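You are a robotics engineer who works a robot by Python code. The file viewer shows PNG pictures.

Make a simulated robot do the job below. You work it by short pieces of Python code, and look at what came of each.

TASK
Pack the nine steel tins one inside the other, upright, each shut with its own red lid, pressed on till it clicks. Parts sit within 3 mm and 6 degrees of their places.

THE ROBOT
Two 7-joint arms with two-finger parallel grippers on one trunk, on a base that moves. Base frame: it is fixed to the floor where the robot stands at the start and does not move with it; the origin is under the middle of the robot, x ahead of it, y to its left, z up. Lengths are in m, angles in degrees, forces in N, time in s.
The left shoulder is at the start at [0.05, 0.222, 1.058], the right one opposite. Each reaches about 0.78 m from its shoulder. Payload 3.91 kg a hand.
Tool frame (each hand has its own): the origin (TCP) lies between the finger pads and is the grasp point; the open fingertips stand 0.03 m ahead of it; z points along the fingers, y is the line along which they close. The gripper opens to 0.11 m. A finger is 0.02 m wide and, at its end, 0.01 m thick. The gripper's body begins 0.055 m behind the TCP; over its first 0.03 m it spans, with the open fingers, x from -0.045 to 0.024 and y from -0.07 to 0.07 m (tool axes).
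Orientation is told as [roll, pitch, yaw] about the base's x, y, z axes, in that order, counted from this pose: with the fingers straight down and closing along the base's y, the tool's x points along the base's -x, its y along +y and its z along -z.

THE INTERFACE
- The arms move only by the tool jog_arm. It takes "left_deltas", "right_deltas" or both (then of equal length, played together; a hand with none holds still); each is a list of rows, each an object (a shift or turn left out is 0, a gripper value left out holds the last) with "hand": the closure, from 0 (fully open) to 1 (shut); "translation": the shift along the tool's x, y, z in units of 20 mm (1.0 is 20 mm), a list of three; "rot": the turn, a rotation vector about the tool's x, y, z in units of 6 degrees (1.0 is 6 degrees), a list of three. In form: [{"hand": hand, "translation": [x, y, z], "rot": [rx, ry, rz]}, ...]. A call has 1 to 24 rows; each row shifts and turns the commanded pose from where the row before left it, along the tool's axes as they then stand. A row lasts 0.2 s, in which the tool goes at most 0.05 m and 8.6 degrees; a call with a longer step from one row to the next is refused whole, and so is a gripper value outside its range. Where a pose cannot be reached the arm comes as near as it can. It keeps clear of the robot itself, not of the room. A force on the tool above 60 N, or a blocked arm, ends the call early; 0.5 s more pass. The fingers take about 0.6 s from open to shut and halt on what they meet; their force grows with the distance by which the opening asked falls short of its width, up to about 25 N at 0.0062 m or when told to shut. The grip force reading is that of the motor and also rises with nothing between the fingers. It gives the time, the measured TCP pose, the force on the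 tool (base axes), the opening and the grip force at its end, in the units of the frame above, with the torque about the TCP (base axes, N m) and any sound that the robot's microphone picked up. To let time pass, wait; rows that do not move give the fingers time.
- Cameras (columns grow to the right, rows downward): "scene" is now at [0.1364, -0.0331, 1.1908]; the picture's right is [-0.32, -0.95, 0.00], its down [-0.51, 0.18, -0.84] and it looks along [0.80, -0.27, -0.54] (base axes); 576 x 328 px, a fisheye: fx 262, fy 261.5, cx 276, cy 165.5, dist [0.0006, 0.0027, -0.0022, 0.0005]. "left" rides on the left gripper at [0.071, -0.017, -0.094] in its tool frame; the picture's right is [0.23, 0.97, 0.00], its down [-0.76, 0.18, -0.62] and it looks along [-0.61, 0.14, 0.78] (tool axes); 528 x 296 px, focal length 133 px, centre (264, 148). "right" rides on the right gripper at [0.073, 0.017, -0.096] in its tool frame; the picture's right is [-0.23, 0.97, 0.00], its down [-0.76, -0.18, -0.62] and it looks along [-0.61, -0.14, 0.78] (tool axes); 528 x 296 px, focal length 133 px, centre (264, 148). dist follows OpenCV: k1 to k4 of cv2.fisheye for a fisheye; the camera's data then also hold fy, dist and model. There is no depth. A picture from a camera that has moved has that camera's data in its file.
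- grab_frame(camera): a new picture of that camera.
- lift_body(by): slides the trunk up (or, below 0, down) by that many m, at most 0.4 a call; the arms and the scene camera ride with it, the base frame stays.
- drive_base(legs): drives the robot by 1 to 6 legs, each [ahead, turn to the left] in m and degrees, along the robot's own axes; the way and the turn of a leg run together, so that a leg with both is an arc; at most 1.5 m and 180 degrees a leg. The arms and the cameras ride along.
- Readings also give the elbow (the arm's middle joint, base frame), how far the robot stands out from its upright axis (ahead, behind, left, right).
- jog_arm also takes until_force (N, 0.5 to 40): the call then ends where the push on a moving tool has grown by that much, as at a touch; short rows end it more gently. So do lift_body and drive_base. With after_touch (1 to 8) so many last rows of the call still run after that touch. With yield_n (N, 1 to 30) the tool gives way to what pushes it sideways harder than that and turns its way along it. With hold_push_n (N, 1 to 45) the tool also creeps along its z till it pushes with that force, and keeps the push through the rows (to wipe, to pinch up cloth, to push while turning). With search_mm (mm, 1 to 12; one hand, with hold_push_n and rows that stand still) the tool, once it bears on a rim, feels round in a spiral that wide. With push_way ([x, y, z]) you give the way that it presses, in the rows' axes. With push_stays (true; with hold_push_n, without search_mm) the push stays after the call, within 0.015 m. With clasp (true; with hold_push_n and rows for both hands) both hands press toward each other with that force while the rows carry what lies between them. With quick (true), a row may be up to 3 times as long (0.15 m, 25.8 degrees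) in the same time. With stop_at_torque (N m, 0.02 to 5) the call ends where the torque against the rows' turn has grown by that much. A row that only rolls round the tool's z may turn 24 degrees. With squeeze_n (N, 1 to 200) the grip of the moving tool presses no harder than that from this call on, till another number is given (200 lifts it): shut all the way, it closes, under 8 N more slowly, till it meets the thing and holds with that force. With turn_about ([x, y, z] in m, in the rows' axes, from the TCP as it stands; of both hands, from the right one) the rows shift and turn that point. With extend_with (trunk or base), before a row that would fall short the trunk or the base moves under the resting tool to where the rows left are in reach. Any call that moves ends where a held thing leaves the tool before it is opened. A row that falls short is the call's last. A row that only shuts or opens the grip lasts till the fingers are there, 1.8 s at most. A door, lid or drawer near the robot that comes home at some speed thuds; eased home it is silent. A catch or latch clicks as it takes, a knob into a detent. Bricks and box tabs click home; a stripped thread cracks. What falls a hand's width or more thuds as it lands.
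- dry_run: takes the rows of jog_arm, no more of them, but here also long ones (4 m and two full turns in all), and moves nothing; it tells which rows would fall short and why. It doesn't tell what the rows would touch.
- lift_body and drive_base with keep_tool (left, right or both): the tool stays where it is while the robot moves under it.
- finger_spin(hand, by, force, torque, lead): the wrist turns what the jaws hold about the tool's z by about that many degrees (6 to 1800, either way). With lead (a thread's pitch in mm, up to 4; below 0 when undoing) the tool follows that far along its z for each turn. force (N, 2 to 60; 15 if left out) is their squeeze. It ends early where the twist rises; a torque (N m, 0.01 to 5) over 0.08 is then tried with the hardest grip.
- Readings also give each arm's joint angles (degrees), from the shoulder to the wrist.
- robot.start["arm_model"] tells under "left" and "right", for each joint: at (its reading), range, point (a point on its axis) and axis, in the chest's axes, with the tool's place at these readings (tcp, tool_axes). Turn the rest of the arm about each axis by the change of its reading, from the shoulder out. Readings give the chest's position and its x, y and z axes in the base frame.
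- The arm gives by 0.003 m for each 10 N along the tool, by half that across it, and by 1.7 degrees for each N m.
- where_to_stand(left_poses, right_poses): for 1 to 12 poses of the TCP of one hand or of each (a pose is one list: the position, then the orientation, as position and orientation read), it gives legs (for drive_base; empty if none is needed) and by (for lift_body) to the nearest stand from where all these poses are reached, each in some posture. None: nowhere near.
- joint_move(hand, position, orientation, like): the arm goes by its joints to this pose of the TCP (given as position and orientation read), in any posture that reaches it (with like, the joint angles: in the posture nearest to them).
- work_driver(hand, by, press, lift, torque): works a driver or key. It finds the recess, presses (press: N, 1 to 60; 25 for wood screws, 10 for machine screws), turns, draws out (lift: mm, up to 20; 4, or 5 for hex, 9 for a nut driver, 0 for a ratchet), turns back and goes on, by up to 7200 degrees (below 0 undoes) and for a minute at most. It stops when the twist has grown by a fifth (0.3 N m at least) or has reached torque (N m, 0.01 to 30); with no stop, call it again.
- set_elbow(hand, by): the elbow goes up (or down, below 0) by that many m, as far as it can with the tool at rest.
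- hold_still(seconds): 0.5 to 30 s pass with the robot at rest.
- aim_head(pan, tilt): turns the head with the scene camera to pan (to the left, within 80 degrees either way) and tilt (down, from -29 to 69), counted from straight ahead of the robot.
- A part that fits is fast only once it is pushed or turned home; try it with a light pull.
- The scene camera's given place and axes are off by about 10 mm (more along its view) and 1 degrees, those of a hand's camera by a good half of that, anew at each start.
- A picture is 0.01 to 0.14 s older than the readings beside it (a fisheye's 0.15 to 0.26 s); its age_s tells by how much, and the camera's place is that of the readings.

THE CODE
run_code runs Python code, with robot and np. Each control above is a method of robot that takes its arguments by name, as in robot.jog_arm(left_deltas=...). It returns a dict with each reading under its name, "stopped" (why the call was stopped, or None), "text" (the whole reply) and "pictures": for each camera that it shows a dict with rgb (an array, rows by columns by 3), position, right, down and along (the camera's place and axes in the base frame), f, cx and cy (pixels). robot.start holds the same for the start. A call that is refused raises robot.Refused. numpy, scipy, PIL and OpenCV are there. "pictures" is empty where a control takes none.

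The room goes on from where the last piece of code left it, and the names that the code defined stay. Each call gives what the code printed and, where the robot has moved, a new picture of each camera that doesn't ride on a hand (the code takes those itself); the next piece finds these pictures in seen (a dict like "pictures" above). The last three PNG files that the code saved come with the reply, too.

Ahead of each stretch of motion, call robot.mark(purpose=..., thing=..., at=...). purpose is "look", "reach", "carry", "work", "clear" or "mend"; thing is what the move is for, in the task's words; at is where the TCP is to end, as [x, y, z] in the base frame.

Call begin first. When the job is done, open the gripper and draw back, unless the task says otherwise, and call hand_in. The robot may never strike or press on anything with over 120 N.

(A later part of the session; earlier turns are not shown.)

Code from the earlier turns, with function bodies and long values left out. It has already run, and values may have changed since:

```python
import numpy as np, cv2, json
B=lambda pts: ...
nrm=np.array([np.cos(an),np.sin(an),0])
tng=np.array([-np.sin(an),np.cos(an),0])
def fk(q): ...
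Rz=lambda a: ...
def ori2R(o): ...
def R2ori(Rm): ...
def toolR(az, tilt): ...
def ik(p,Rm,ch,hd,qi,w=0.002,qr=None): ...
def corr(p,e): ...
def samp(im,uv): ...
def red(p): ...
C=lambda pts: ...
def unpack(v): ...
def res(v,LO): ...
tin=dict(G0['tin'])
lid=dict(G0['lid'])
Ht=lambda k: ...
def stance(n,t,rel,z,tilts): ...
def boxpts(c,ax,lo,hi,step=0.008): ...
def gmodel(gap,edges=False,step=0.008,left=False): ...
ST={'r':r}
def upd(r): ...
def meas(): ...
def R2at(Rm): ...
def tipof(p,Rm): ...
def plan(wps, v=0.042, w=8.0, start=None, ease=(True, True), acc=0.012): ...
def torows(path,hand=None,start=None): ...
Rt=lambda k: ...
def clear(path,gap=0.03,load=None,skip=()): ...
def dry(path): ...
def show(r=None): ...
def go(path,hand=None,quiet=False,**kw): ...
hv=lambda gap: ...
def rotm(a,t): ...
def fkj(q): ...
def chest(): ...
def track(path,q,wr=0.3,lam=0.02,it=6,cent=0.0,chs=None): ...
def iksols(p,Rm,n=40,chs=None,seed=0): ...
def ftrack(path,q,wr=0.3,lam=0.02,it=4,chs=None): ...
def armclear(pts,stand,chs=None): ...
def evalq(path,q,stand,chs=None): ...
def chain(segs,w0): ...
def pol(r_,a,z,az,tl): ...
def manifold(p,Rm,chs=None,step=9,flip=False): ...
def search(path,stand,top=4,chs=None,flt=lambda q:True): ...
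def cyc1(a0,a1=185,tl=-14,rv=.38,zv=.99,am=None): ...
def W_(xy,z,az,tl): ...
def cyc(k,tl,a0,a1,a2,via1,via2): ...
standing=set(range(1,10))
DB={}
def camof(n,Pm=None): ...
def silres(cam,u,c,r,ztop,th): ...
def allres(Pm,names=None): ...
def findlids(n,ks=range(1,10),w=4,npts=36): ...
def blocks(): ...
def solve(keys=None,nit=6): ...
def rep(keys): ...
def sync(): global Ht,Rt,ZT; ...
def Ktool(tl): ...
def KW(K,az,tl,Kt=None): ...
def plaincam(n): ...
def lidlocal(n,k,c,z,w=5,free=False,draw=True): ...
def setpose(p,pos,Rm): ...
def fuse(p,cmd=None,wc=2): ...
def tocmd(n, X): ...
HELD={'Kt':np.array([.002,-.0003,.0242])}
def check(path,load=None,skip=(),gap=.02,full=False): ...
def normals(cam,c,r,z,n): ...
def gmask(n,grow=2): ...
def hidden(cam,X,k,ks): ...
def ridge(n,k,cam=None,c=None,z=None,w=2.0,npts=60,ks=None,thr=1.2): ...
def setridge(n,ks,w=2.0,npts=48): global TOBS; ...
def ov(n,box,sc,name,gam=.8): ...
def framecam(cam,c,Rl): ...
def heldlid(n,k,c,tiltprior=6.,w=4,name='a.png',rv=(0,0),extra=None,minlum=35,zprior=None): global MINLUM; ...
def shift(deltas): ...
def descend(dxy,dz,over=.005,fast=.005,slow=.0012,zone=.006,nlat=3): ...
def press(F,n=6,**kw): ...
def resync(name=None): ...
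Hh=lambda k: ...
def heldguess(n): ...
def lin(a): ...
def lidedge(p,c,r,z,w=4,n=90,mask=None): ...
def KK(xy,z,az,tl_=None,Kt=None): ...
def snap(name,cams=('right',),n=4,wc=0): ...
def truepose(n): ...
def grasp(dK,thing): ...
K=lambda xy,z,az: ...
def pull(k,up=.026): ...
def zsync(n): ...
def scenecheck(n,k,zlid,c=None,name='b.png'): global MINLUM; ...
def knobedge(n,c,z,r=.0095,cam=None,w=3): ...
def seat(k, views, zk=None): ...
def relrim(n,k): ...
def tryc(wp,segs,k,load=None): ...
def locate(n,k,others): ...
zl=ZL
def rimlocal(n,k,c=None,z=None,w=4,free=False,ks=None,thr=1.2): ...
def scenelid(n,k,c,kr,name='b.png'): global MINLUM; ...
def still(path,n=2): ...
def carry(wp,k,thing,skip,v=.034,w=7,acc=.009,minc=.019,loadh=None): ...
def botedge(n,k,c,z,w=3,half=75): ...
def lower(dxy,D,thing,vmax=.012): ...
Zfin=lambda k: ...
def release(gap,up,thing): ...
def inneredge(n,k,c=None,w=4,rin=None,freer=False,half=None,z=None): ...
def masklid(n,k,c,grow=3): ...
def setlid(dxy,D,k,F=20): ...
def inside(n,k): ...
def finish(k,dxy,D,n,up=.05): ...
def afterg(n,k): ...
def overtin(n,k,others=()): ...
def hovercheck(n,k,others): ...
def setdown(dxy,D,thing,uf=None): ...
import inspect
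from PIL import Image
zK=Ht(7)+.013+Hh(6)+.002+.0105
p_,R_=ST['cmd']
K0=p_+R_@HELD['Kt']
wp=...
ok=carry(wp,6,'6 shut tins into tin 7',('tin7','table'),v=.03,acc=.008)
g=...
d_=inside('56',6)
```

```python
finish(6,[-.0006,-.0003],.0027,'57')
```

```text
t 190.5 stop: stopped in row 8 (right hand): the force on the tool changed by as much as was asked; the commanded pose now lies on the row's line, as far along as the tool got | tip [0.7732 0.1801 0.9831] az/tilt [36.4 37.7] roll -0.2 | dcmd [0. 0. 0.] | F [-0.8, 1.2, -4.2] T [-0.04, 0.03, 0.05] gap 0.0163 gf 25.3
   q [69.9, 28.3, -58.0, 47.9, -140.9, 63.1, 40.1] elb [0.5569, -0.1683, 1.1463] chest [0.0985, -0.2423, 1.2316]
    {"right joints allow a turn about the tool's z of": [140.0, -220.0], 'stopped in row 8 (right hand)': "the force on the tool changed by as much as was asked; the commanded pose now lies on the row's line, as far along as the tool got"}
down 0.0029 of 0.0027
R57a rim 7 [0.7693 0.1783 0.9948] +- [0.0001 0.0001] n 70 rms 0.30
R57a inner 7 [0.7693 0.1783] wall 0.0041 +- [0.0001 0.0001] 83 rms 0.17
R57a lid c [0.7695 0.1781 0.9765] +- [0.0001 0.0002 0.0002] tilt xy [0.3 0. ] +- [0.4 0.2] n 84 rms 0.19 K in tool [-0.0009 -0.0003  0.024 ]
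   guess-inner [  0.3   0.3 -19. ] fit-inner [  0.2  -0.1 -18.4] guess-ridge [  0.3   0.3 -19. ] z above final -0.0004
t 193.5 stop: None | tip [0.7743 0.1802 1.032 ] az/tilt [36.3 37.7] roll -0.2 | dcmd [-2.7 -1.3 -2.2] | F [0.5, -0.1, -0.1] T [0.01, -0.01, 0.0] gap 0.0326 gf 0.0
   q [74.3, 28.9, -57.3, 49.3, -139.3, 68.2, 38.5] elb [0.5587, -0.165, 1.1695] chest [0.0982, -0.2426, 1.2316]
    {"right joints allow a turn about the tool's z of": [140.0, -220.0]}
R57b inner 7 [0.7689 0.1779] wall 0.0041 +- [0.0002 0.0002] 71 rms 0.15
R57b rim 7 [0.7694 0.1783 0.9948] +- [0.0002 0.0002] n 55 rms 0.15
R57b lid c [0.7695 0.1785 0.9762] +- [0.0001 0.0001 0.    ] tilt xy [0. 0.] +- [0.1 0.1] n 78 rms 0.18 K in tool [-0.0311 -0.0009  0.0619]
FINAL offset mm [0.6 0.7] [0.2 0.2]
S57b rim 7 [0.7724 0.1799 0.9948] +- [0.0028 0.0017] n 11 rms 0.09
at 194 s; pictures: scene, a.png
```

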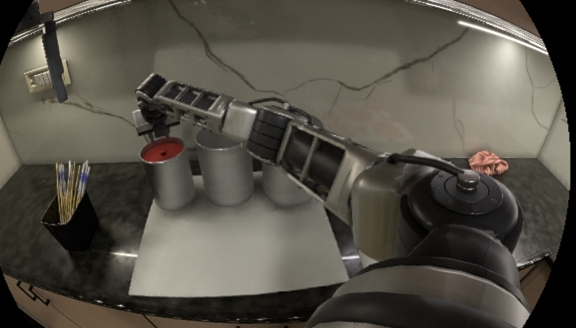

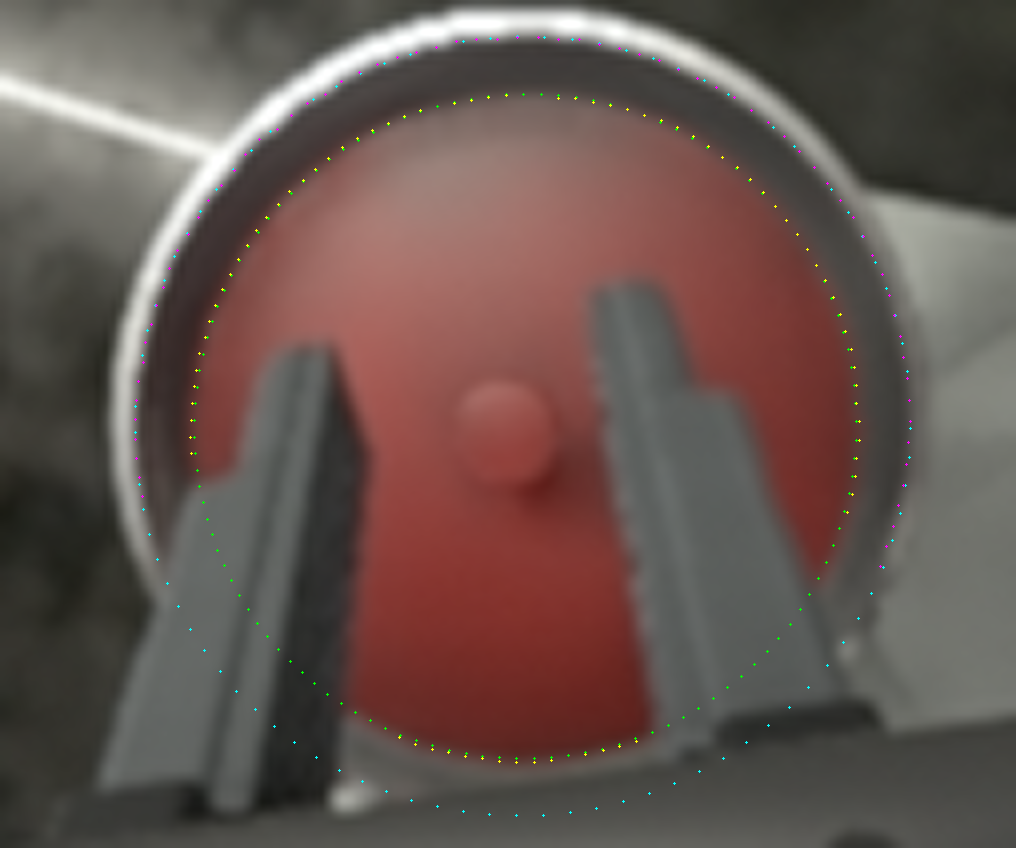

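```python
tin[7]=np.array([0.7694,0.1780])
ST['cmd']=(DB['R57b']['raw'][0].copy(),ST['cmd'][1])
q0=np.array(ST['r']['right_joint angles']); tip0=tipof(*ST['cmd']); print(tip0,standing)
def pe(e): return {k_:(v_ if k_!='ac' else (float(v_[0]),)+v_[1:]) for k_,v_ in e.items() if k_ not in('tr','q0')}
for T in (32,38,42):
  for a0 in (-13,-25):
    tl=T; print('== tilt',T,'az',a0)
    wp=[KK(tin[7]+[-.03,-.06],1.085,32),KK([.715,-.14],1.09,12),KK([.75,-.36],1.0,a0+5),KK(lid[7]+[-.015,.01],zl+.0105+.075,a0),KK(lid[7],zl+.0105+.035,a0)]
    path=plan(wp,v=.047,w=8.4,acc=.016); e=evalq(path,q0,standing); print(len(path),pe(e),clear(path,.034))
    p2=chain([[KK(lid[7],zl+.0105,a0)]],wp[-1]); e2=evalq(p2,e['tr'][-1][0],standing); print('   down',pe(e2),clear(p2,.034))
```

```text
[0.7744 0.1805 1.0309] {7, 8, 9}
== tilt 32 az -13
19 {'err': np.float64(0.3067), 'marg': np.float64(0.0), 'mj': (0, 5), 'ac': (0.108, 'cab', 16), 'q1': [20, 24, -136, 21, -106, -51, -172], 'dq': np.float64(69.0)} {}
   down {'err': np.float64(0.0), 'marg': np.float64(0.0), 'mj': (0, 7), 'ac': (0.117, 'cab', 0), 'q1': [7, 20, -124, 16, -106, -52, -172], 'dq': np.float64(13.0)} {'table': (0.006, 'fin2', 1)}
== tilt 32 az -25
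20 {'err': np.float64(0.3073), 'marg': np.float64(0.0), 'mj': (0, 5), 'ac': (0.098, 'tin9', 19), 'q1': [9, 31, -133, 20, -85, -49, -172], 'dq': np.float64(69.0)} {}
   down {'err': np.float64(0.0), 'marg': np.float64(0.0), 'mj': (0, 7), 'ac': (0.098, 'tin9', 1), 'q1': [-2, 29, -124, 15, -85, -50, -172], 'dq': np.float64(11.0)} {'table': (0.006, 'fin2', 1)}
== tilt 38 az -13
20 {'err': np.float64(0.3109), 'marg': np.float64(0.0), 'mj': (0, 5), 'ac': (0.101, 'trunk', 8), 'q1': [17, 24, -134, 25, -104, -61, -172], 'dq': np.float64(69.0)} {}
   down {'err': np.float64(0.0), 'marg': np.float64(0.0), 'mj': (0, 7), 'ac': (0.12, 'cab', 0), 'q1': [4, 22, -123, 19, -104, -62, -172], 'dq': np.float64(13.0)} {'table': (0.004, 'fin2', 1)}
== tilt 38 az -25
20 {'err': np.float64(0.3109), 'marg': np.float64(0.0), 'mj': (0, 5), 'ac': (0.099, 'tin9', 19), 'q1': [6, 32, -131, 24, -83, -58, -172], 'dq': np.float64(69.0)} {}
   down {'err': np.float64(0.0), 'marg': np.float64(0.0), 'mj': (0, 7), 'ac': (0.099, 'tin9', 1), 'q1': [-4, 30, -122, 18, -82, -59, -172], 'dq': np.float64(11.0)} {'table': (0.004, 'fin2', 1)}
== tilt 42 az -13
20 {'err': np.float64(0.3107), 'marg': np.float64(0.0), 'mj': (0, 5), 'ac': (0.101, 'trunk', 7), 'q1': [14, 25, -133, 27, -103, -68, -172], 'dq': np.float64(69.0)} {}
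   down {'err': np.float64(0.0), 'marg': np.float64(0.0), 'mj': (0, 7), 'ac': (0.122, 'counter', 1), 'q1': [1, 22, -122, 21, -102, -69, -172], 'dq': np.float64(13.0)} {'table': (0.003, 'fin2', 1)}
== tilt 42 az -25
20 {'err': np.float64(0.3107), 'marg': np.float64(0.0), 'mj': (0, 5), 'ac': (0.099, 'tin9', 19), 'q1': [0, 37, -132, 25, -91, -64, -157], 'dq': np.float64(69.0)} {}
   down {'err': np.float64(0.0001), 'marg': np.float64(15.1), 'mj': (1, 7), 'ac': (0.098, 'tin9', 1), 'q1': [-10, 35, -124, 20, -89, -64, -157], 'dq': np.float64(10.0)} {'table': (0.003, 'fin2', 1)}
at 194 s; pictures: none, as the robot has not moved
```

```python
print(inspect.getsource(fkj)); print(robot.start['arm_model']['right'].keys() if isinstance(robot.start['arm_model']['right'],dict) else type(robot.start['arm_model']['right']))
import types
used=set()
for n_,o_ in list(globals().items()):
    if isinstance(o_,types.FunctionType):
        st_=[o_.__code__]
        while st_:
            c_=st_.pop(); used|=set(c_.co_names); st_+=[x for x in c_.co_consts if isinstance(x,types.CodeType)]
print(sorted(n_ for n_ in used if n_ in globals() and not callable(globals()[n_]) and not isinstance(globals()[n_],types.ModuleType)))
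```

```text
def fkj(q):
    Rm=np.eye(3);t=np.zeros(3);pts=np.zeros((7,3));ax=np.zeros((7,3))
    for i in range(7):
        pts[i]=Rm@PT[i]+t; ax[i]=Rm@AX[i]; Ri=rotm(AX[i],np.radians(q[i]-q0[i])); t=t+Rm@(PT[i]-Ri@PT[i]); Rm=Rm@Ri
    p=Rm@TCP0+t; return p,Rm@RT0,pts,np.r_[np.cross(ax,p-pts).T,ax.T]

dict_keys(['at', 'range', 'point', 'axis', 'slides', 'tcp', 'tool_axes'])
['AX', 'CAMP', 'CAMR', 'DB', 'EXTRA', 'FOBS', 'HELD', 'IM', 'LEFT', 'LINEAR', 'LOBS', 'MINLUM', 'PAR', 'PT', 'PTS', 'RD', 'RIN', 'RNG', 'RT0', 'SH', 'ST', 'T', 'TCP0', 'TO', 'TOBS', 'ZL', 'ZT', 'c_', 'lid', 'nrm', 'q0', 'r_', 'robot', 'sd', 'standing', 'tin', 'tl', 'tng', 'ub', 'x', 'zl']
at 194 s; pictures: none, as the robot has not moved
```

```python
q0=np.array(robot.start['arm_model']['right']['at'],float)
qn=np.array(ST['r']['right_joint angles']); c0_,Cr_=chest(); print('model check',Cr_@fkj(qn)[0]+c0_,meas()[0])
for TT in (32,38,42):
  for a0 in (-13,-25):
    tl=TT; print('== tilt',TT,'az',a0)
    wp=[KK(tin[7]+[-.03,-.06],1.085,32),KK([.715,-.14],1.09,12),KK([.75,-.36],1.0,a0+5),KK(lid[7]+[-.015,.01],zl+.0105+.075,a0),KK(lid[7],zl+.0105+.035,a0)]
    path=plan(wp,v=.047,w=8.4,acc=.016); e=evalq(path,qn,standing); print(len(path),pe(e),clear(path,.034))
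    p2=chain([[KK(lid[7],zl+.0105,a0)]],wp[-1]); e2=evalq(p2,e['tr'][-1][0],standing); print('   down',pe(e2),clear(p2,.034))
```

```text
model check [0.7602 0.1696 1.0552] [0.7596 0.1693 1.0557]
== tilt 32 az -13
19 {'err': np.float64(0.0001), 'marg': np.float64(17.7), 'mj': (5, 6), 'ac': (0.121, 'tin9', 18), 'q1': [44, 100, -94, 81, -120, 28, 85], 'dq': np.float64(12.0)} {}
   down {'err': np.float64(0.0001), 'marg': np.float64(40.5), 'mj': (1, 5), 'ac': (0.121, 'tin9', 1), 'q1': [42, 95, -97, 76, -123, 24, 91], 'dq': np.float64(6.0)} {'table': (0.006, 'fin2', 1)}
== tilt 32 az -25
20 {'err': np.float64(0.0001), 'marg': np.float64(18.3), 'mj': (6, 6), 'ac': (0.098, 'tin9', 19), 'q1': [41, 98, -89, 80, -119, 37, 95], 'dq': np.float64(12.0)} {}
   down {'err': np.float64(0.0), 'marg': np.float64(42.3), 'mj': (1, 5), 'ac': (0.098, 'tin9', 1), 'q1': [39, 93, -91, 75, -122, 33, 99], 'dq': np.float64(5.0)} {'table': (0.006, 'fin2', 1)}
== tilt 38 az -13
20 {'err': np.float64(0.0001), 'marg': np.float64(15.1), 'mj': (11, 4), 'ac': (0.125, 'tin9', 18), 'q1': [45, 100, -98, 85, -140, 29, 104], 'dq': np.float64(13.0)} {}
   down {'err': np.float64(0.0), 'marg': np.float64(18.1), 'mj': (1, 5), 'ac': (0.126, 'tin9', 1), 'q1': [45, 95, -102, 79, -146, 26, 113], 'dq': np.float64(9.0)} {'table': (0.004, 'fin2', 1)}
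== tilt 38 az -25
20 {'err': np.float64(0.0001), 'marg': np.float64(16.0), 'mj': (10, 4), 'ac': (0.099, 'tin9', 19), 'q1': [41, 97, -90, 83, -134, 39, 109], 'dq': np.float64(13.0)} {}
   down {'err': np.float64(0.0), 'marg': np.float64(26.9), 'mj': (1, 5), 'ac': (0.099, 'tin9', 0), 'q1': [39, 92, -93, 78, -137, 36, 114], 'dq': np.float64(5.0)} {'table': (0.004, 'fin2', 1)}
== tilt 42 az -13
20 {'err': np.float64(0.0001), 'marg': np.float64(12.2), 'mj': (19, 5), 'ac': (0.129, 'tin9', 19), 'q1': [46, 100, -100, 86, -152, 31, 116], 'dq': np.float64(14.0)} {}
   down {'err': np.float64(0.0001), 'marg': np.float64(6.2), 'mj': (1, 5), 'ac': (0.122, 'counter', 1), 'q1': [46, 94, -105, 81, -158, 29, 125], 'dq': np.float64(9.0)} {'table': (0.003, 'fin2', 1)}
== tilt 42 az -25
20 {'err': np.float64(0.0001), 'marg': np.float64(13.5), 'mj': (10, 4), 'ac': (0.1, 'tin9', 19), 'q1': [40, 97, -91, 85, -143, 41, 117], 'dq': np.float64(14.0)} {}
   down {'err': np.float64(0.0), 'marg': np.float64(18.2), 'mj': (1, 5), 'ac': (0.1, 'tin9', 0), 'q1': [39, 91, -94, 80, -146, 39, 123], 'dq': np.float64(5.0)} {'table': (0.003, 'fin2', 1)}
at 194 s; pictures: none, as the robot has not moved
```

```python
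zK=Ht(8)+.013+Hh(7)+.002+.0105; print(zK, [ (k_,round(tin[k_]@nrm,3),round(tin[k_]@tng,3)) for k_ in (7,8,9)])
for TT in (30,34,38,42):
    tl=TT; a0=-18; print('== tilt',TT)
    wp=[KK(tin[7]+[-.03,-.06],1.085,32),KK([.715,-.14],1.09,12),KK([.75,-.36],1.0,a0+5),KK(lid[7]+[-.015,.01],zl+.0105+.075,a0),KK(lid[7],zl+.0105+.035,a0),KK(lid[7],zl+.0105,a0)]
    path=plan(wp,v=.047,w=8.4,acc=.016); e=evalq(path,qn,standing)
    w2=[KK(lid[7]+[-.02,0],.90,a0),KK([.70,-.35],1.02,-5),KK([.665,-.12],1.07,20),KK([.70,.05],1.07,33),KK(tin[7]+[0,-.045],Ht(7)+.042,36),KK(tin[7],Ht(7)+.012,36)]
    p2=chain([w2],wp[-1]); e2=evalq(p2,e['tr'][-1][0],standing); print('   lid',pe(e2),clear(p2,.017,(Rt(7),.012)))
    for a8 in (25,32,40):
        w3=[KK(tin[7],zK-.03,36),KK((tin[7]+tin[8])/2,zK+.008,(36+a8)/2),KK(tin[8],zK,a8)]
        p3=chain([w3],w2[-1]); e3=evalq(p3,e2['tr'][-1][0],{8,9}); print('   a8',a8,'up',pe(e3),clear(p3,.017,None,(7,)))
        p4=chain([[KK(tin[8],Zfin(7)+.0105,a8)]],w3[-1]); e4=evalq(p4,e3['tr'][-1][0],{8,9}); print('        down',pe(e4),clear(p4,.034,None,(8,)))
```

```text
Traceback (most recent call last):
  File "code97", line 1, in <module>
    zK=Ht(8)+.013+Hh(7)+.002+.0105; print(zK, [ (k_,round(tin[k_]@nrm,3),round(tin[k_]@tng,3)) for k_ in (7,8,9)])
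                                                          ~~~~~~~^~~~
ValueError: matmul: Input operand 1 has a mismatch in its core dimension 0, with gufunc signature (n?,k),(k,m?)->(n?,m?) (size 3 is different from 2)
at 194 s; pictures: none, as the robot has not moved
```

```python
zK=Ht(8)+.013+Hh(7)+.002+.0105; print(zK, [ (k_,round(tin[k_]@nrm[:2],3),round(tin[k_]@tng[:2],3)) for k_ in (7,8,9)])
def pe(e): return 'err %.4f marg %.0f %s arm %.3f %s q %s dq %d'%(e['err'],e['marg'],e['mj'],e['ac'][0],e['ac'][1:],e['q1'],e['dq'])
for TT in (30,34,38,42):
    tl=TT; a0=-18; print('== tilt',TT)
    wp=[KK(tin[7]+[-.03,-.06],1.085,32),KK([.715,-.14],1.09,12),KK([.75,-.36],1.0,a0+5),KK(lid[7]+[-.015,.01],zl+.0105+.075,a0),KK(lid[7],zl+.0105+.035,a0),KK(lid[7],zl+.0105,a0)]
    path=plan(wp,v=.047,w=8.4,acc=.016); e=evalq(path,qn,standing)
    w2=[KK(lid[7]+[-.02,0],.90,a0),KK([.70,-.35],1.02,-5),KK([.665,-.12],1.07,20),KK([.70,.05],1.07,33),KK(tin[7]+[0,-.045],Ht(7)+.042,36),KK(tin[7],Ht(7)+.012,36)]
    p2=chain([w2],wp[-1]); e2=evalq(p2,e['tr'][-1][0],standing); print('   lid',pe(e2),clear(p2,.017,(Rt(7),.012)))
    for a8 in (25,32,40):
        w3=[KK(tin[7],zK-.03,36),KK((tin[7]+tin[8])/2,zK+.008,(36+a8)/2),KK(tin[8],zK,a8)]
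        p3=chain([w3],w2[-1]); e3=evalq(p3,e2['tr'][-1][0],{8,9}); print('   a8',a8,'up',pe(e3),clear(p3,.017,None,(7,)))
        p4=chain([[KK(tin[8],Zfin(7)+.0105,a8)]],w3[-1]); e4=evalq(p4,e3['tr'][-1][0],{8,9}); print('        down',pe(e4),clear(p4,.034,None,(8,)))
```

```text
1.225903376019976 [(7, np.float64(0.785), np.float64(0.088)), (8, np.float64(0.812), np.float64(-0.091)), (9, np.float64(0.82), np.float64(-0.283))]
== tilt 30
   lid err 0.0001 marg 10 (9, 4) arm 0.111 ('tin9', 0) q [76, 21, -49, 33, -142, 70, 28] dq 18 {'tin7': (-0.003, 'load', 21), 'tin8': (0.002, 'load', 20), 'tin9': (0.018, 'load', 10), 'table': (0.007, 'fin2', 0)}
   a8 25 up err 0.0432 marg 0 (7, 4) arm 0.027 ('cab', 5) q [111, 23, -50, 2, -143, 87, 9] dq 13 {'cab': (0.013, 'wrist', 5)}
        down err 0.0695 marg 0 (0, 4) arm 0.049 ('niche', 0) q [87, 24, -46, 2, -139, 67, 12] dq 4 {}
   a8 32 up err 0.0440 marg 0 (7, 4) arm 0.027 ('cab', 5) q [112, 24, -48, 2, -141, 87, 1] dq 13 {'cab': (0.013, 'wrist', 5)}
        down err 0.0704 marg 0 (0, 4) arm 0.048 ('niche', 0) q [87, 26, -43, 2, -136, 66, 2] dq 4 {'tin9': (0.028, 'body', 6)}
   a8 40 up err 0.0432 marg 0 (8, 4) arm 0.027 ('cab', 5) q [112, 26, -46, 2, -139, 87, -8] dq 13 {'cab': (0.013, 'wrist', 5)}
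        down err 0.0695 marg 0 (0, 4) arm 0.049 ('niche', 0) q [87, 28, -40, 2, -133, 66, -10] dq 4 {'tin9': (0.02, 'body', 6)}
== tilt 34
   lid err 0.0001 marg 7 (9, 4) arm 0.112 ('tin9', 0) q [72, 24, -49, 42, -144, 69, 33] dq 15 {'tin7': (-0.002, 'load', 21), 'tin8': (0.002, 'load', 20), 'tin9': (0.017, 'load', 10), 'table': (0.005, 'fin2', 0)}
   a8 25 up err 0.0001 marg 14 (10, 6) arm 0.032 ('cab', 5) q [86, 47, -42, 66, -137, 101, 32] dq 9 {'cab': (0.021, 'wrist', 5)}
        down err 0.0000 marg 14 (0, 6) arm 0.079 ('niche', 0) q [55, 54, -42, 77, -138, 78, 45] dq 6 {'tin8': (0.034, 'body', 6)}
   a8 32 up err 0.0001 marg 15 (10, 6) arm 0.032 ('cab', 5) q [85, 49, -40, 67, -134, 100, 25] dq 10 {'cab': (0.021, 'wrist', 5)}
        down err 0.0000 marg 15 (0, 6) arm 0.079 ('niche', 0) q [53, 55, -40, 78, -134, 75, 37] dq 6 {'tin8': (0.034, 'body', 6), 'tin9': (0.026, 'body', 6)}
   a8 40 up err 0.0001 marg 17 (10, 6) arm 0.032 ('cab', 5) q [84, 50, -38, 66, -130, 98, 17] dq 10 {'cab': (0.021, 'wrist', 5)}
        down err 0.0000 marg 17 (0, 6) arm 0.079 ('niche', 0) q [52, 57, -38, 77, -129, 72, 27] dq 6 {'tin8': (0.034, 'body', 6), 'tin9': (0.017, 'body', 6)}
== tilt 38
   lid err 0.0001 marg 4 (9, 4) arm 0.115 ('tin9', 0) q [69, 26, -50, 48, -147, 67, 37] dq 13 {'tin7': (-0.002, 'load', 21), 'tin8': (0.003, 'load', 20), 'tin9': (0.016, 'load', 10), 'table': (0.004, 'fin2', 0)}
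   a8 25 up err 0.0001 marg 16 (10, 6) arm 0.040 ('cab', 5) q [83, 49, -41, 72, -138, 99, 34] dq 8 {'cab': (0.029, 'wrist', 5)}
        down err 0.0000 marg 16 (0, 6) arm 0.088 ('niche', 0) q [53, 55, -42, 81, -141, 75, 48] dq 6 {'tin8': (0.029, 'body', 6)}
   a8 32 up err 0.0001 marg 18 (0, 5) arm 0.040 ('cab', 5) q [82, 51, -39, 72, -134, 97, 27] dq 8 {'cab': (0.029, 'wrist', 5)}
        down err 0.0000 marg 18 (0, 6) arm 0.088 ('niche', 0) q [51, 57, -40, 81, -136, 71, 40] dq 6 {'tin8': (0.029, 'body', 6), 'tin9': (0.025, 'body', 6)}
   a8 40 up err 0.0001 marg 18 (0, 5) arm 0.041 ('cab', 5) q [81, 52, -38, 72, -130, 95, 19] dq 8 {'cab': (0.029, 'wrist', 5)}
        down err 0.0000 marg 20 (0, 6) arm 0.088 ('niche', 0) q [49, 59, -38, 81, -131, 68, 30] dq 6 {'tin8': (0.029, 'body', 6), 'tin9': (0.014, 'body', 6)}
== tilt 42
   lid err 0.0001 marg 2 (9, 4) arm 0.117 ('tin9', 0) q [67, 28, -51, 53, -149, 65, 41] dq 12 {'tin7': (-0.001, 'load', 21), 'tin8': (0.003, 'load', 20), 'tin9': (0.016, 'load', 10), 'table': (0.003, 'fin2', 0)}
   a8 25 up err 0.0001 marg 15 (0, 5) arm 0.050 ('cab', 5) q [81, 51, -41, 76, -139, 97, 36] dq 7 {'tin8': (0.033, 'body', 0)}
        down err 0.0000 marg 18 (0, 6) arm 0.097 ('niche', 0) q [51, 57, -43, 84, -144, 72, 52] dq 6 {'tin8': (0.024, 'body', 6)}
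   a8 32 up err 0.0001 marg 15 (0, 5) arm 0.050 ('cab', 5) q [79, 53, -39, 77, -135, 94, 30] dq 7 {'tin8': (0.033, 'body', 0)}
        down err 0.0000 marg 21 (0, 6) arm 0.097 ('niche', 0) q [49, 59, -41, 84, -139, 67, 44] dq 6 {'tin8': (0.024, 'body', 6), 'tin9': (0.024, 'body', 6)}
   a8 40 up err 0.0001 marg 15 (0, 5) arm 0.050 ('cab', 5) q [78, 55, -37, 77, -129, 91, 22] dq 7 {'tin8': (0.033, 'body', 0)}
        down err 0.0000 marg 24 (0, 6) arm 0.096 ('tin9', 6) q [47, 61, -39, 84, -133, 63, 34] dq 6 {'tin8': (0.024, 'body', 6), 'tin9': (0.013, 'body', 6)}
at 194 s; pictures: none, as the robot has not moved
```

```python
tl=38; a0=-18
wp=[KK(tin[7]+[-.025,-.07],1.082,31),KK([.73,-.14],1.085,12),KK([.765,-.355],.99,a0+6),KK(lid[7]+[-.015,.01],zl+.0105+.075,a0),KK(lid[7],zl+.0105+.035,a0)]
path=plan(wp,v=.047,w=8.4,acc=.016); e=check(path,gap=.034); cl=clear(path,.034)
if not cl and e['ac'][0]>.05 and 'every' in dry(path):
    robot.mark(purpose='reach',thing='knob of red lid 7',at=path[-1][0].tolist())
    go(still(path,2),hand=hv(.034)); snap('58'); dK=locate('R58',7,[8,9])
```

```text
n 19 err 0.0001 marg 18.8 (10, 4) arm 0.115 ('tin9', 18) qend [41, 99, -93, 84, -137, 33, 107] dq 13.0 | {'tin9': (0.019, 'fin', 10)} | every row is in reach
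at 194 s; pictures: scene
```

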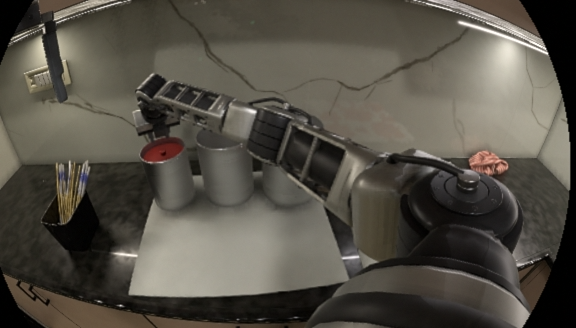

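```python
wp=[KK(tin[7]+[-.025,-.07],1.082,31),KK([.725,-.15],1.10,12),KK([.755,-.355],1.01,a0+6),KK(lid[7]+[-.015,.005],zl+.0105+.075,a0),KK(lid[7],zl+.0105+.035,a0)]
path=plan(wp,v=.047,w=8.4,acc=.016); e=check(path,gap=.034); cl=clear(path,.034)
if min([x[0] for x in cl.values()]+[1])>.028 and e['ac'][0]>.05 and 'every' in dry(path):
    robot.mark(purpose='reach',thing='knob of red lid 7',at=path[-1][0].tolist())
    go(still(path,2),hand=hv(.034)); snap('58'); dK=locate('R58',7,[8,9])
```

```text
n 19 err 0.0001 marg 17.1 (10, 4) arm 0.115 ('tin9', 18) qend [45, 99, -96, 84, -137, 33, 106] dq 13.0 | {} | every row is in reach
t 197.8 stop: None | tip [ 0.8531 -0.4415  0.8616] az/tilt [-17.7  38.1] roll -0.2 | dcmd [ 1.6 -0.5 -1.8] | F [-0.7, 0.0, 0.6] T [-0.03, -0.01, 0.01] gap 0.0342 gf 0.0
   q [45.5, 98.7, -96.4, 83.5, -137.2, 32.8, 105.5] elb [0.552, -0.4946, 1.2467] chest [0.0972, -0.2415, 1.2296]
    {'left_mean force': [0.03, -0.22, -0.08], 'right_mean force': [0.3, 0.19, -0.3], "right joints allow a turn about the tool's z of": [70.0, -340.0]}
lid 7 (array([ 0.845 , -0.4384,  0.8197]), 59, 0.23) map [ 0.8456 -0.4393] free (array([ 0.8453, -0.4386,  0.8188]), 59, 0.2)
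   other 8 (array([ 0.8596, -0.6928,  0.8194]), 26, 0.06) [ 0.8591 -0.695 ]
   other 9 (array([ 0.6716, -0.6143,  0.8184]), 38, 0.8) [ 0.6712 -0.6148]
dK [-0.0019  0.0008 -0.0327]
at 198 s; pictures: scene, a.png
```

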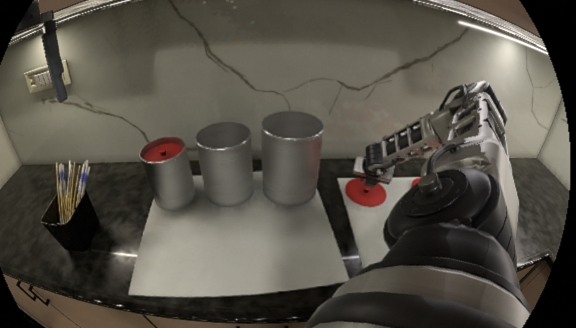

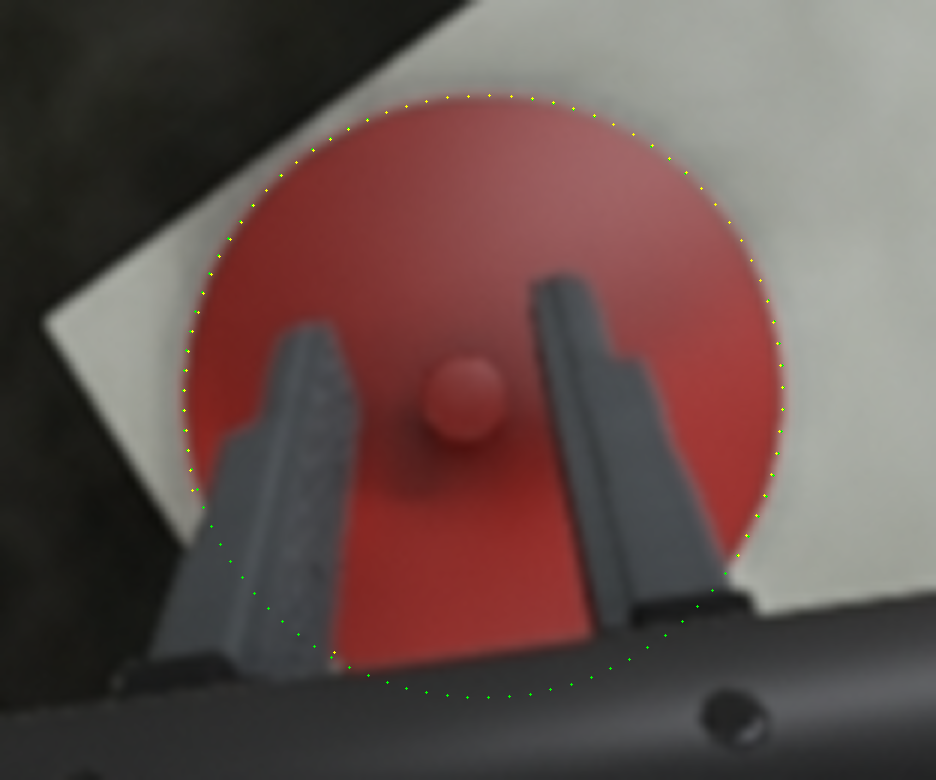

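```python
r=grasp(dK+[0,0,-.0008],'knob of red lid 7'); snap('59'); afterg('R59',7)
```

```text
t 200.2 stop: None | tip [ 0.8506 -0.4394  0.8288] az/tilt [-17.7  38.1] roll -0.2 | dcmd [ 1.   0.8 -1.1] | F [0.2, 0.9, 0.5] T [-0.05, 0.0, 0.0] gap 0.0166 gf 25.1
   q [43.8, 93.8, -99.5, 79.5, -142.4, 30.4, 113.3] elb [0.565, -0.4782, 1.2308] chest [0.0973, -0.2415, 1.2296]
    {"right joints allow a turn about the tool's z of": [60.0, -280.0]}
R59 lid c [ 0.8462 -0.437   0.8193] +- [0.0003 0.0002 0.0001] tilt xy [-0.1  0.5] +- [0.3 0.5] n 87 rms 0.10 K in tool [-0.0024 -0.0005  0.0261]
Kt [-0.0025 -0.0004  0.026 ] true tilt (np.float64(-17.72710836559706), np.float64(38.05797820940136)) roll -0.08
at 200 s; pictures: scene, a.png
```

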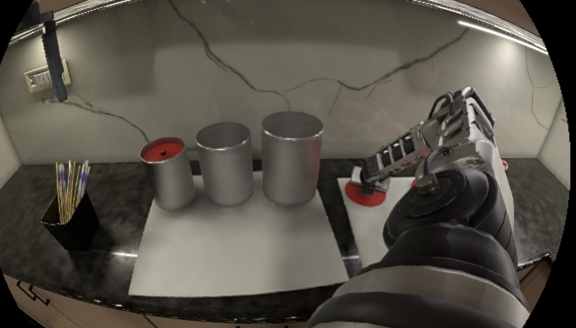

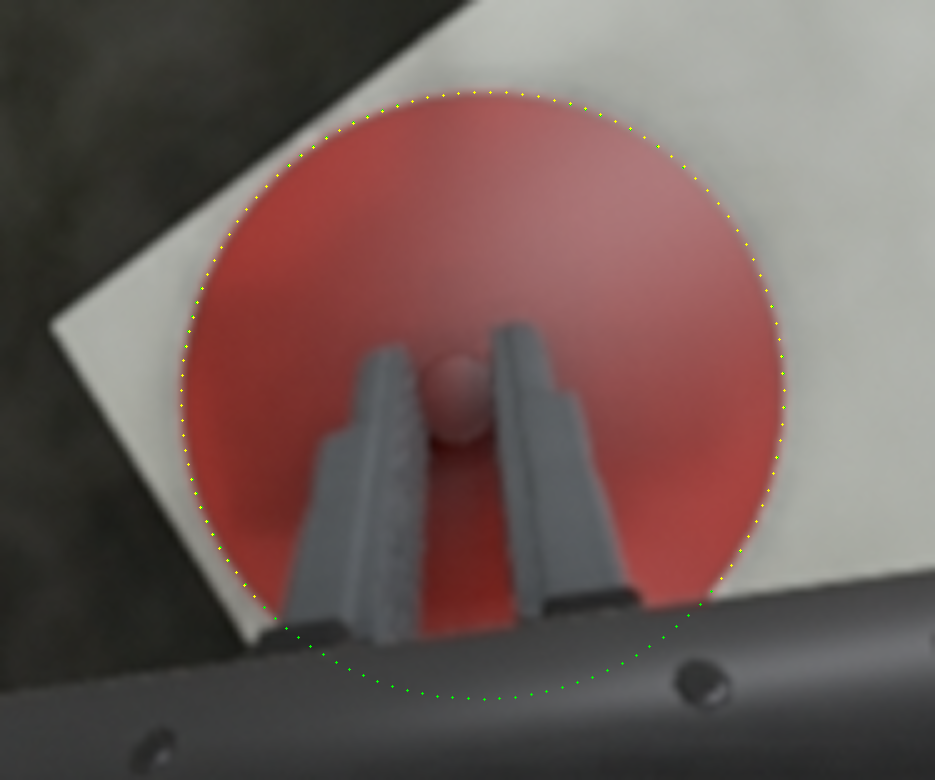

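```python
LEFT=[8,9]; tl=38
wp=[K(lid[7]+[-.02,-.005],.91,a0+1),K([.735,-.365],1.045,-6),K([.705,-.16],1.105,14),K([.695,.04],1.085,31),K(tin[7]+[-.042,-.014],Ht(7)+.012+.03,36)]
ok=carry(wp,7,'red lid 7 onto tin 7',('tin7','table'),v=.047,w=8.4,acc=.016,loadh=.012,minc=.024)
if ok: g,ct=overtin('60',7)
```

```text
n 20 err 0.0001 marg 12.5 (8, 4) arm 0.119 ('tin9', 0) qend [64, 29, -43, 67, -151, 81, 41] dq 18.0 | {'tin7': (0.028, 'load', 19), 'tin8': (0.025, 'load', 17), 'tin9': (0.021, 'load', 7), 'table': (0.021, 'fin2', 0)} | every row is in reach
NOT MOVED
at 200 s; pictures: scene
```

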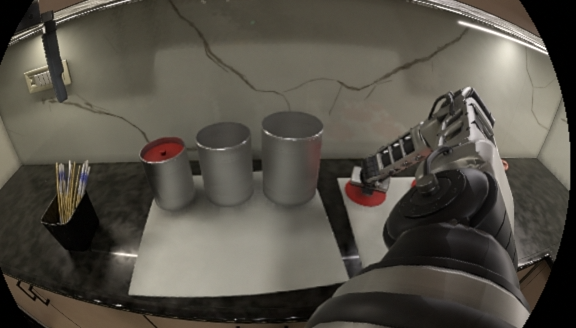

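```python
wp=[K(lid[7]+[-.02,-.008],.92,a0+1),K([.74,-.375],1.065,-6),K([.71,-.17],1.115,14),K([.69,.045],1.088,31),K(tin[7]+[-.042,-.012],Ht(7)+.012+.03,36)]
ok=carry(wp,7,'red lid 7 onto tin 7',('tin7','table'),v=.047,w=8.4,acc=.016,loadh=.012,minc=.024)
if ok: g,ct=overtin('60',7)
```

```text
n 21 err 0.0001 marg 10.9 (14, 6) arm 0.119 ('tin9', 0) qend [64, 29, -42, 67, -152, 81, 41] dq 29.0 | {'tin7': (0.028, 'load', 20), 'tin8': (0.027, 'load', 18), 'table': (0.021, 'fin2', 0)} | every row is in reach
t 205.1 stop: None | tip [0.7324 0.1669 1.0361] az/tilt [36.  38.4] roll -0.1 | dcmd [ 1.  -1.5  0.2] | F [0.4, -0.2, -1.2] T [0.01, 0.0, 0.01] gap 0.0166 gf 25.0
   q [65.2, 30.5, -46.5, 66.9, -149.1, 78.9, 43.5] elb [0.565, -0.1835, 1.1359] chest [0.0979, -0.2425, 1.2325]
    {'left_mean force': [0.06, -0.05, 0.02], 'right_mean force': [0.48, -0.18, -0.92], "right joints allow a turn about the tool's z of": [140.0, -230.0]}
R60 inner 7 [0.7698 0.1771] wall 0.0041 +- [0.0002 0.0002] 45 rms 0.09
R60 rim 7 [0.7702 0.1777 0.9948] +- [0.0001 0.0002] n 48 rms 0.06
R60 lid c [0.7283 0.1653 1.0279] +- [0.0002 0.0002 0.0001] tilt xy [-0.2  0.1] +- [0.3 0.2] n 78 rms 0.34 K in tool [-0.0014 -0.0009  0.0252]
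lid-rim guess [-0.0415 -0.0123  0.0317] fit [-0.0416 -0.0118  0.0331] map [0.7694 0.178 ] raw-cmd [ 0.0008 -0.0013 -0.0004]
scene lid [0.7287 0.1649 0.0714] 77
S60 rim 7 NOT SEEN
   scene lid-rim mm [-40.7 -13.1] along view -40.9 left 12.2 view dir [0.82 0.57]
at 205 s; pictures: scene, a.png, b.png
```

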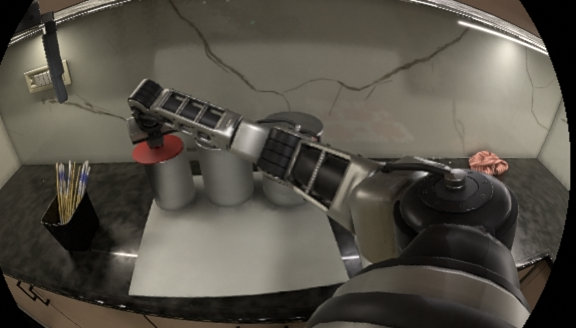

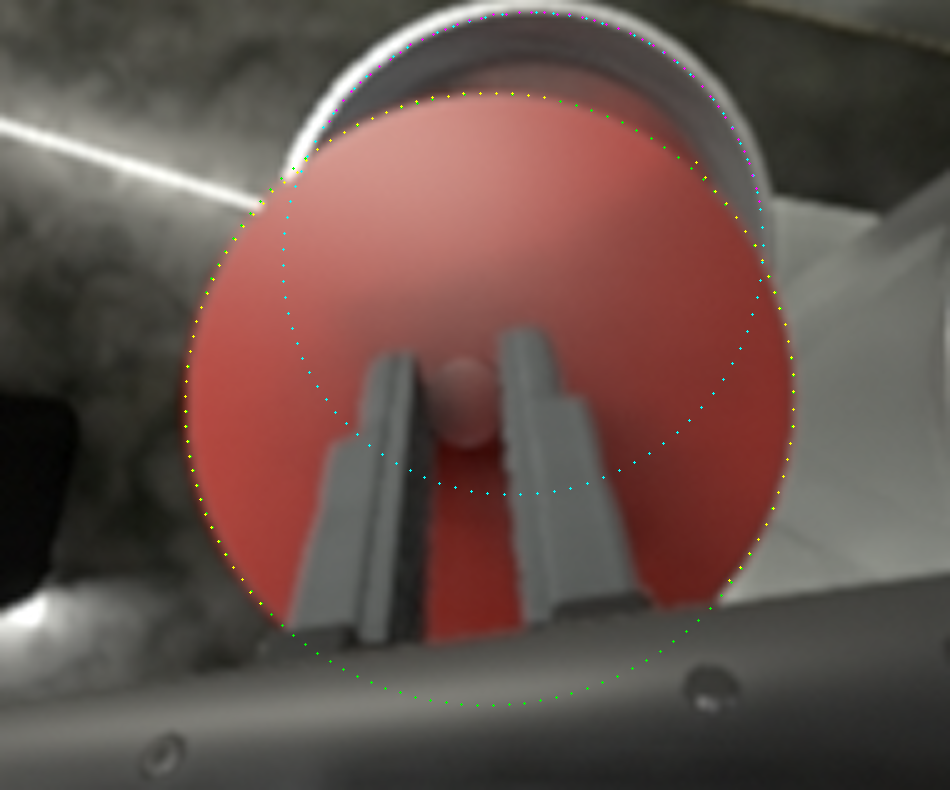

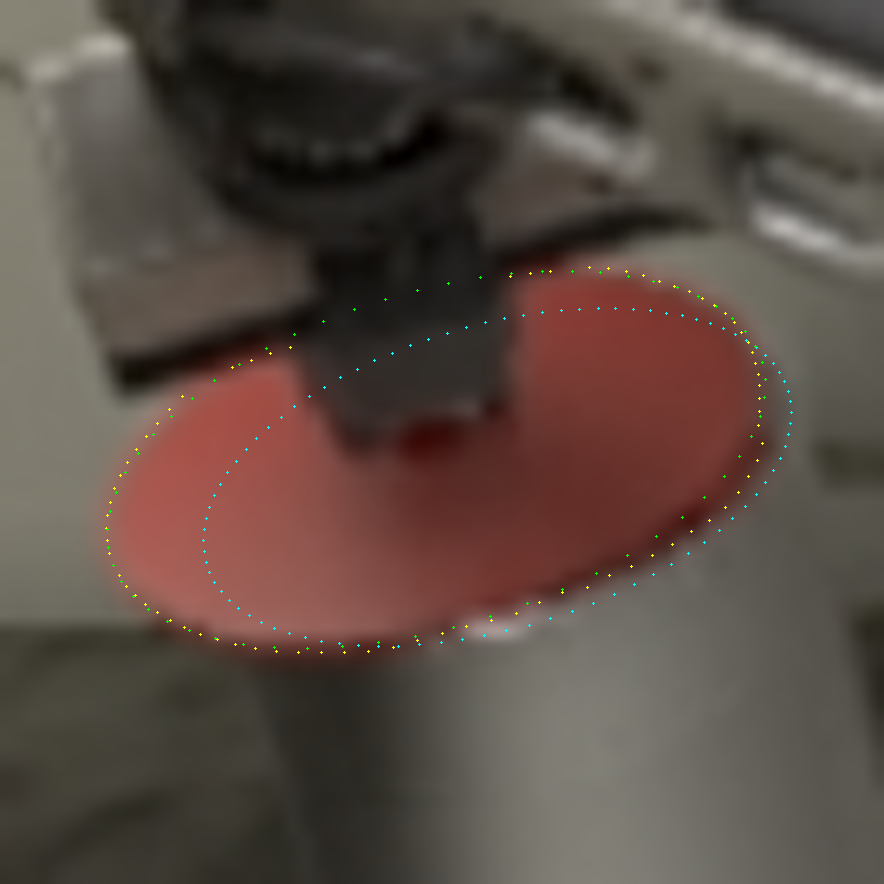

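```python
r=setlid([.042,.0117],g[2]-Ht(7)-.002,7); print(r.get('heard'))
```

```text
t 208.3 stop: None | tip [0.7743 0.1806 1.0088] az/tilt [36.1 38.4] roll -0.2 | dcmd [1.  0.4 2.3] | F [0.5, 1.1, 1.6] T [0.02, 0.03, -0.01] gap 0.0167 gf 25.0
   q [69.2, 27.3, -50.3, 49.7, -146.0, 67.4, 37.7] elb [0.5567, -0.1674, 1.1487] chest [0.0982, -0.2418, 1.2315]
    {"right joints allow a turn about the tool's z of": [140.0, -220.0]}
down 0.0273 of 0.0299
t 209.7 stop: None | tip [0.7736 0.1808 1.0063] az/tilt [36.  39.6] roll -0.5 | dcmd [0. 0. 0.] | F [0.0, -0.6, 19.4] T [0.07, -0.26, 0.0] gap 0.0167 gf 25.8
   q [68.5, 27.4, -50.4, 49.8, -146.5, 65.9, 38.2] elb [0.5548, -0.1663, 1.1453] chest [0.0954, -0.2438, 1.2314]
    {'left_mean force': [-0.05, 0.03, -0.06], 'right_mean force': [0.21, 0.02, 12.89], "right joints allow a turn about the tool's z of": [140.0, -220.0], 'heard': 'snap'}
moved [-1.1 -0.1 -2.9]

total down 0.0302
snap
at 210 s; pictures: scene
```

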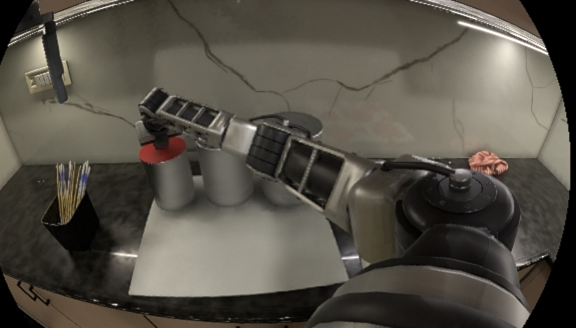

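```python
r=pull(7,.032); snap('61',('right','scene')); g=heldguess('R61'); print(g, g[2]-Ht(7)-.002)
v=heldlid('R61',7,g,minlum=5,tiltprior=.3,zprior=.002,w=3)
try: botedge('S61',7,g,g[2]-Hh(7)-.001)
except Exception as e_: print(e_)
Image.fromarray(DB['S61']['rgb'].astype(np.uint8)[80:240,100:260]).resize((960,960),Image.BICUBIC).save('c.png')
```

```text
t 212.1 stop: None | tip [0.7731 0.1775 1.0245] az/tilt [36.1 37.8] roll -0.2 | dcmd [ 0.  -2.5 -7.4] | F [0.4, -0.3, -11.4] T [-0.11, 0.15, -0.03] gap 0.0167 gf 25.1
   q [70.9, 27.9, -50.2, 50.7, -144.8, 70.1, 36.9] elb [0.5583, -0.166, 1.1549] chest [0.0988, -0.2418, 1.2309]
    {'left_mean force': [-0.23, 0.09, -0.1], 'right_mean force': [0.31, 0.08, -10.88], "right joints allow a turn about the tool's z of": [140.0, -220.0]}
[0.7697 0.1754 1.015 ] 0.017660022293692235
R61 lid c [0.7697 0.1771 1.0173] +- [0.0002 0.0003 0.0002] tilt xy [-2.4  0.2] +- [0.6 0.3] n 88 rms 0.19 K in tool [-0.0001 -0.0021  0.025 ]
S61 bottom [0.769  0.1752] 40 rms 0.22 view [0.84 0.55]
at 212 s; pictures: scene, a.png, c.png
```

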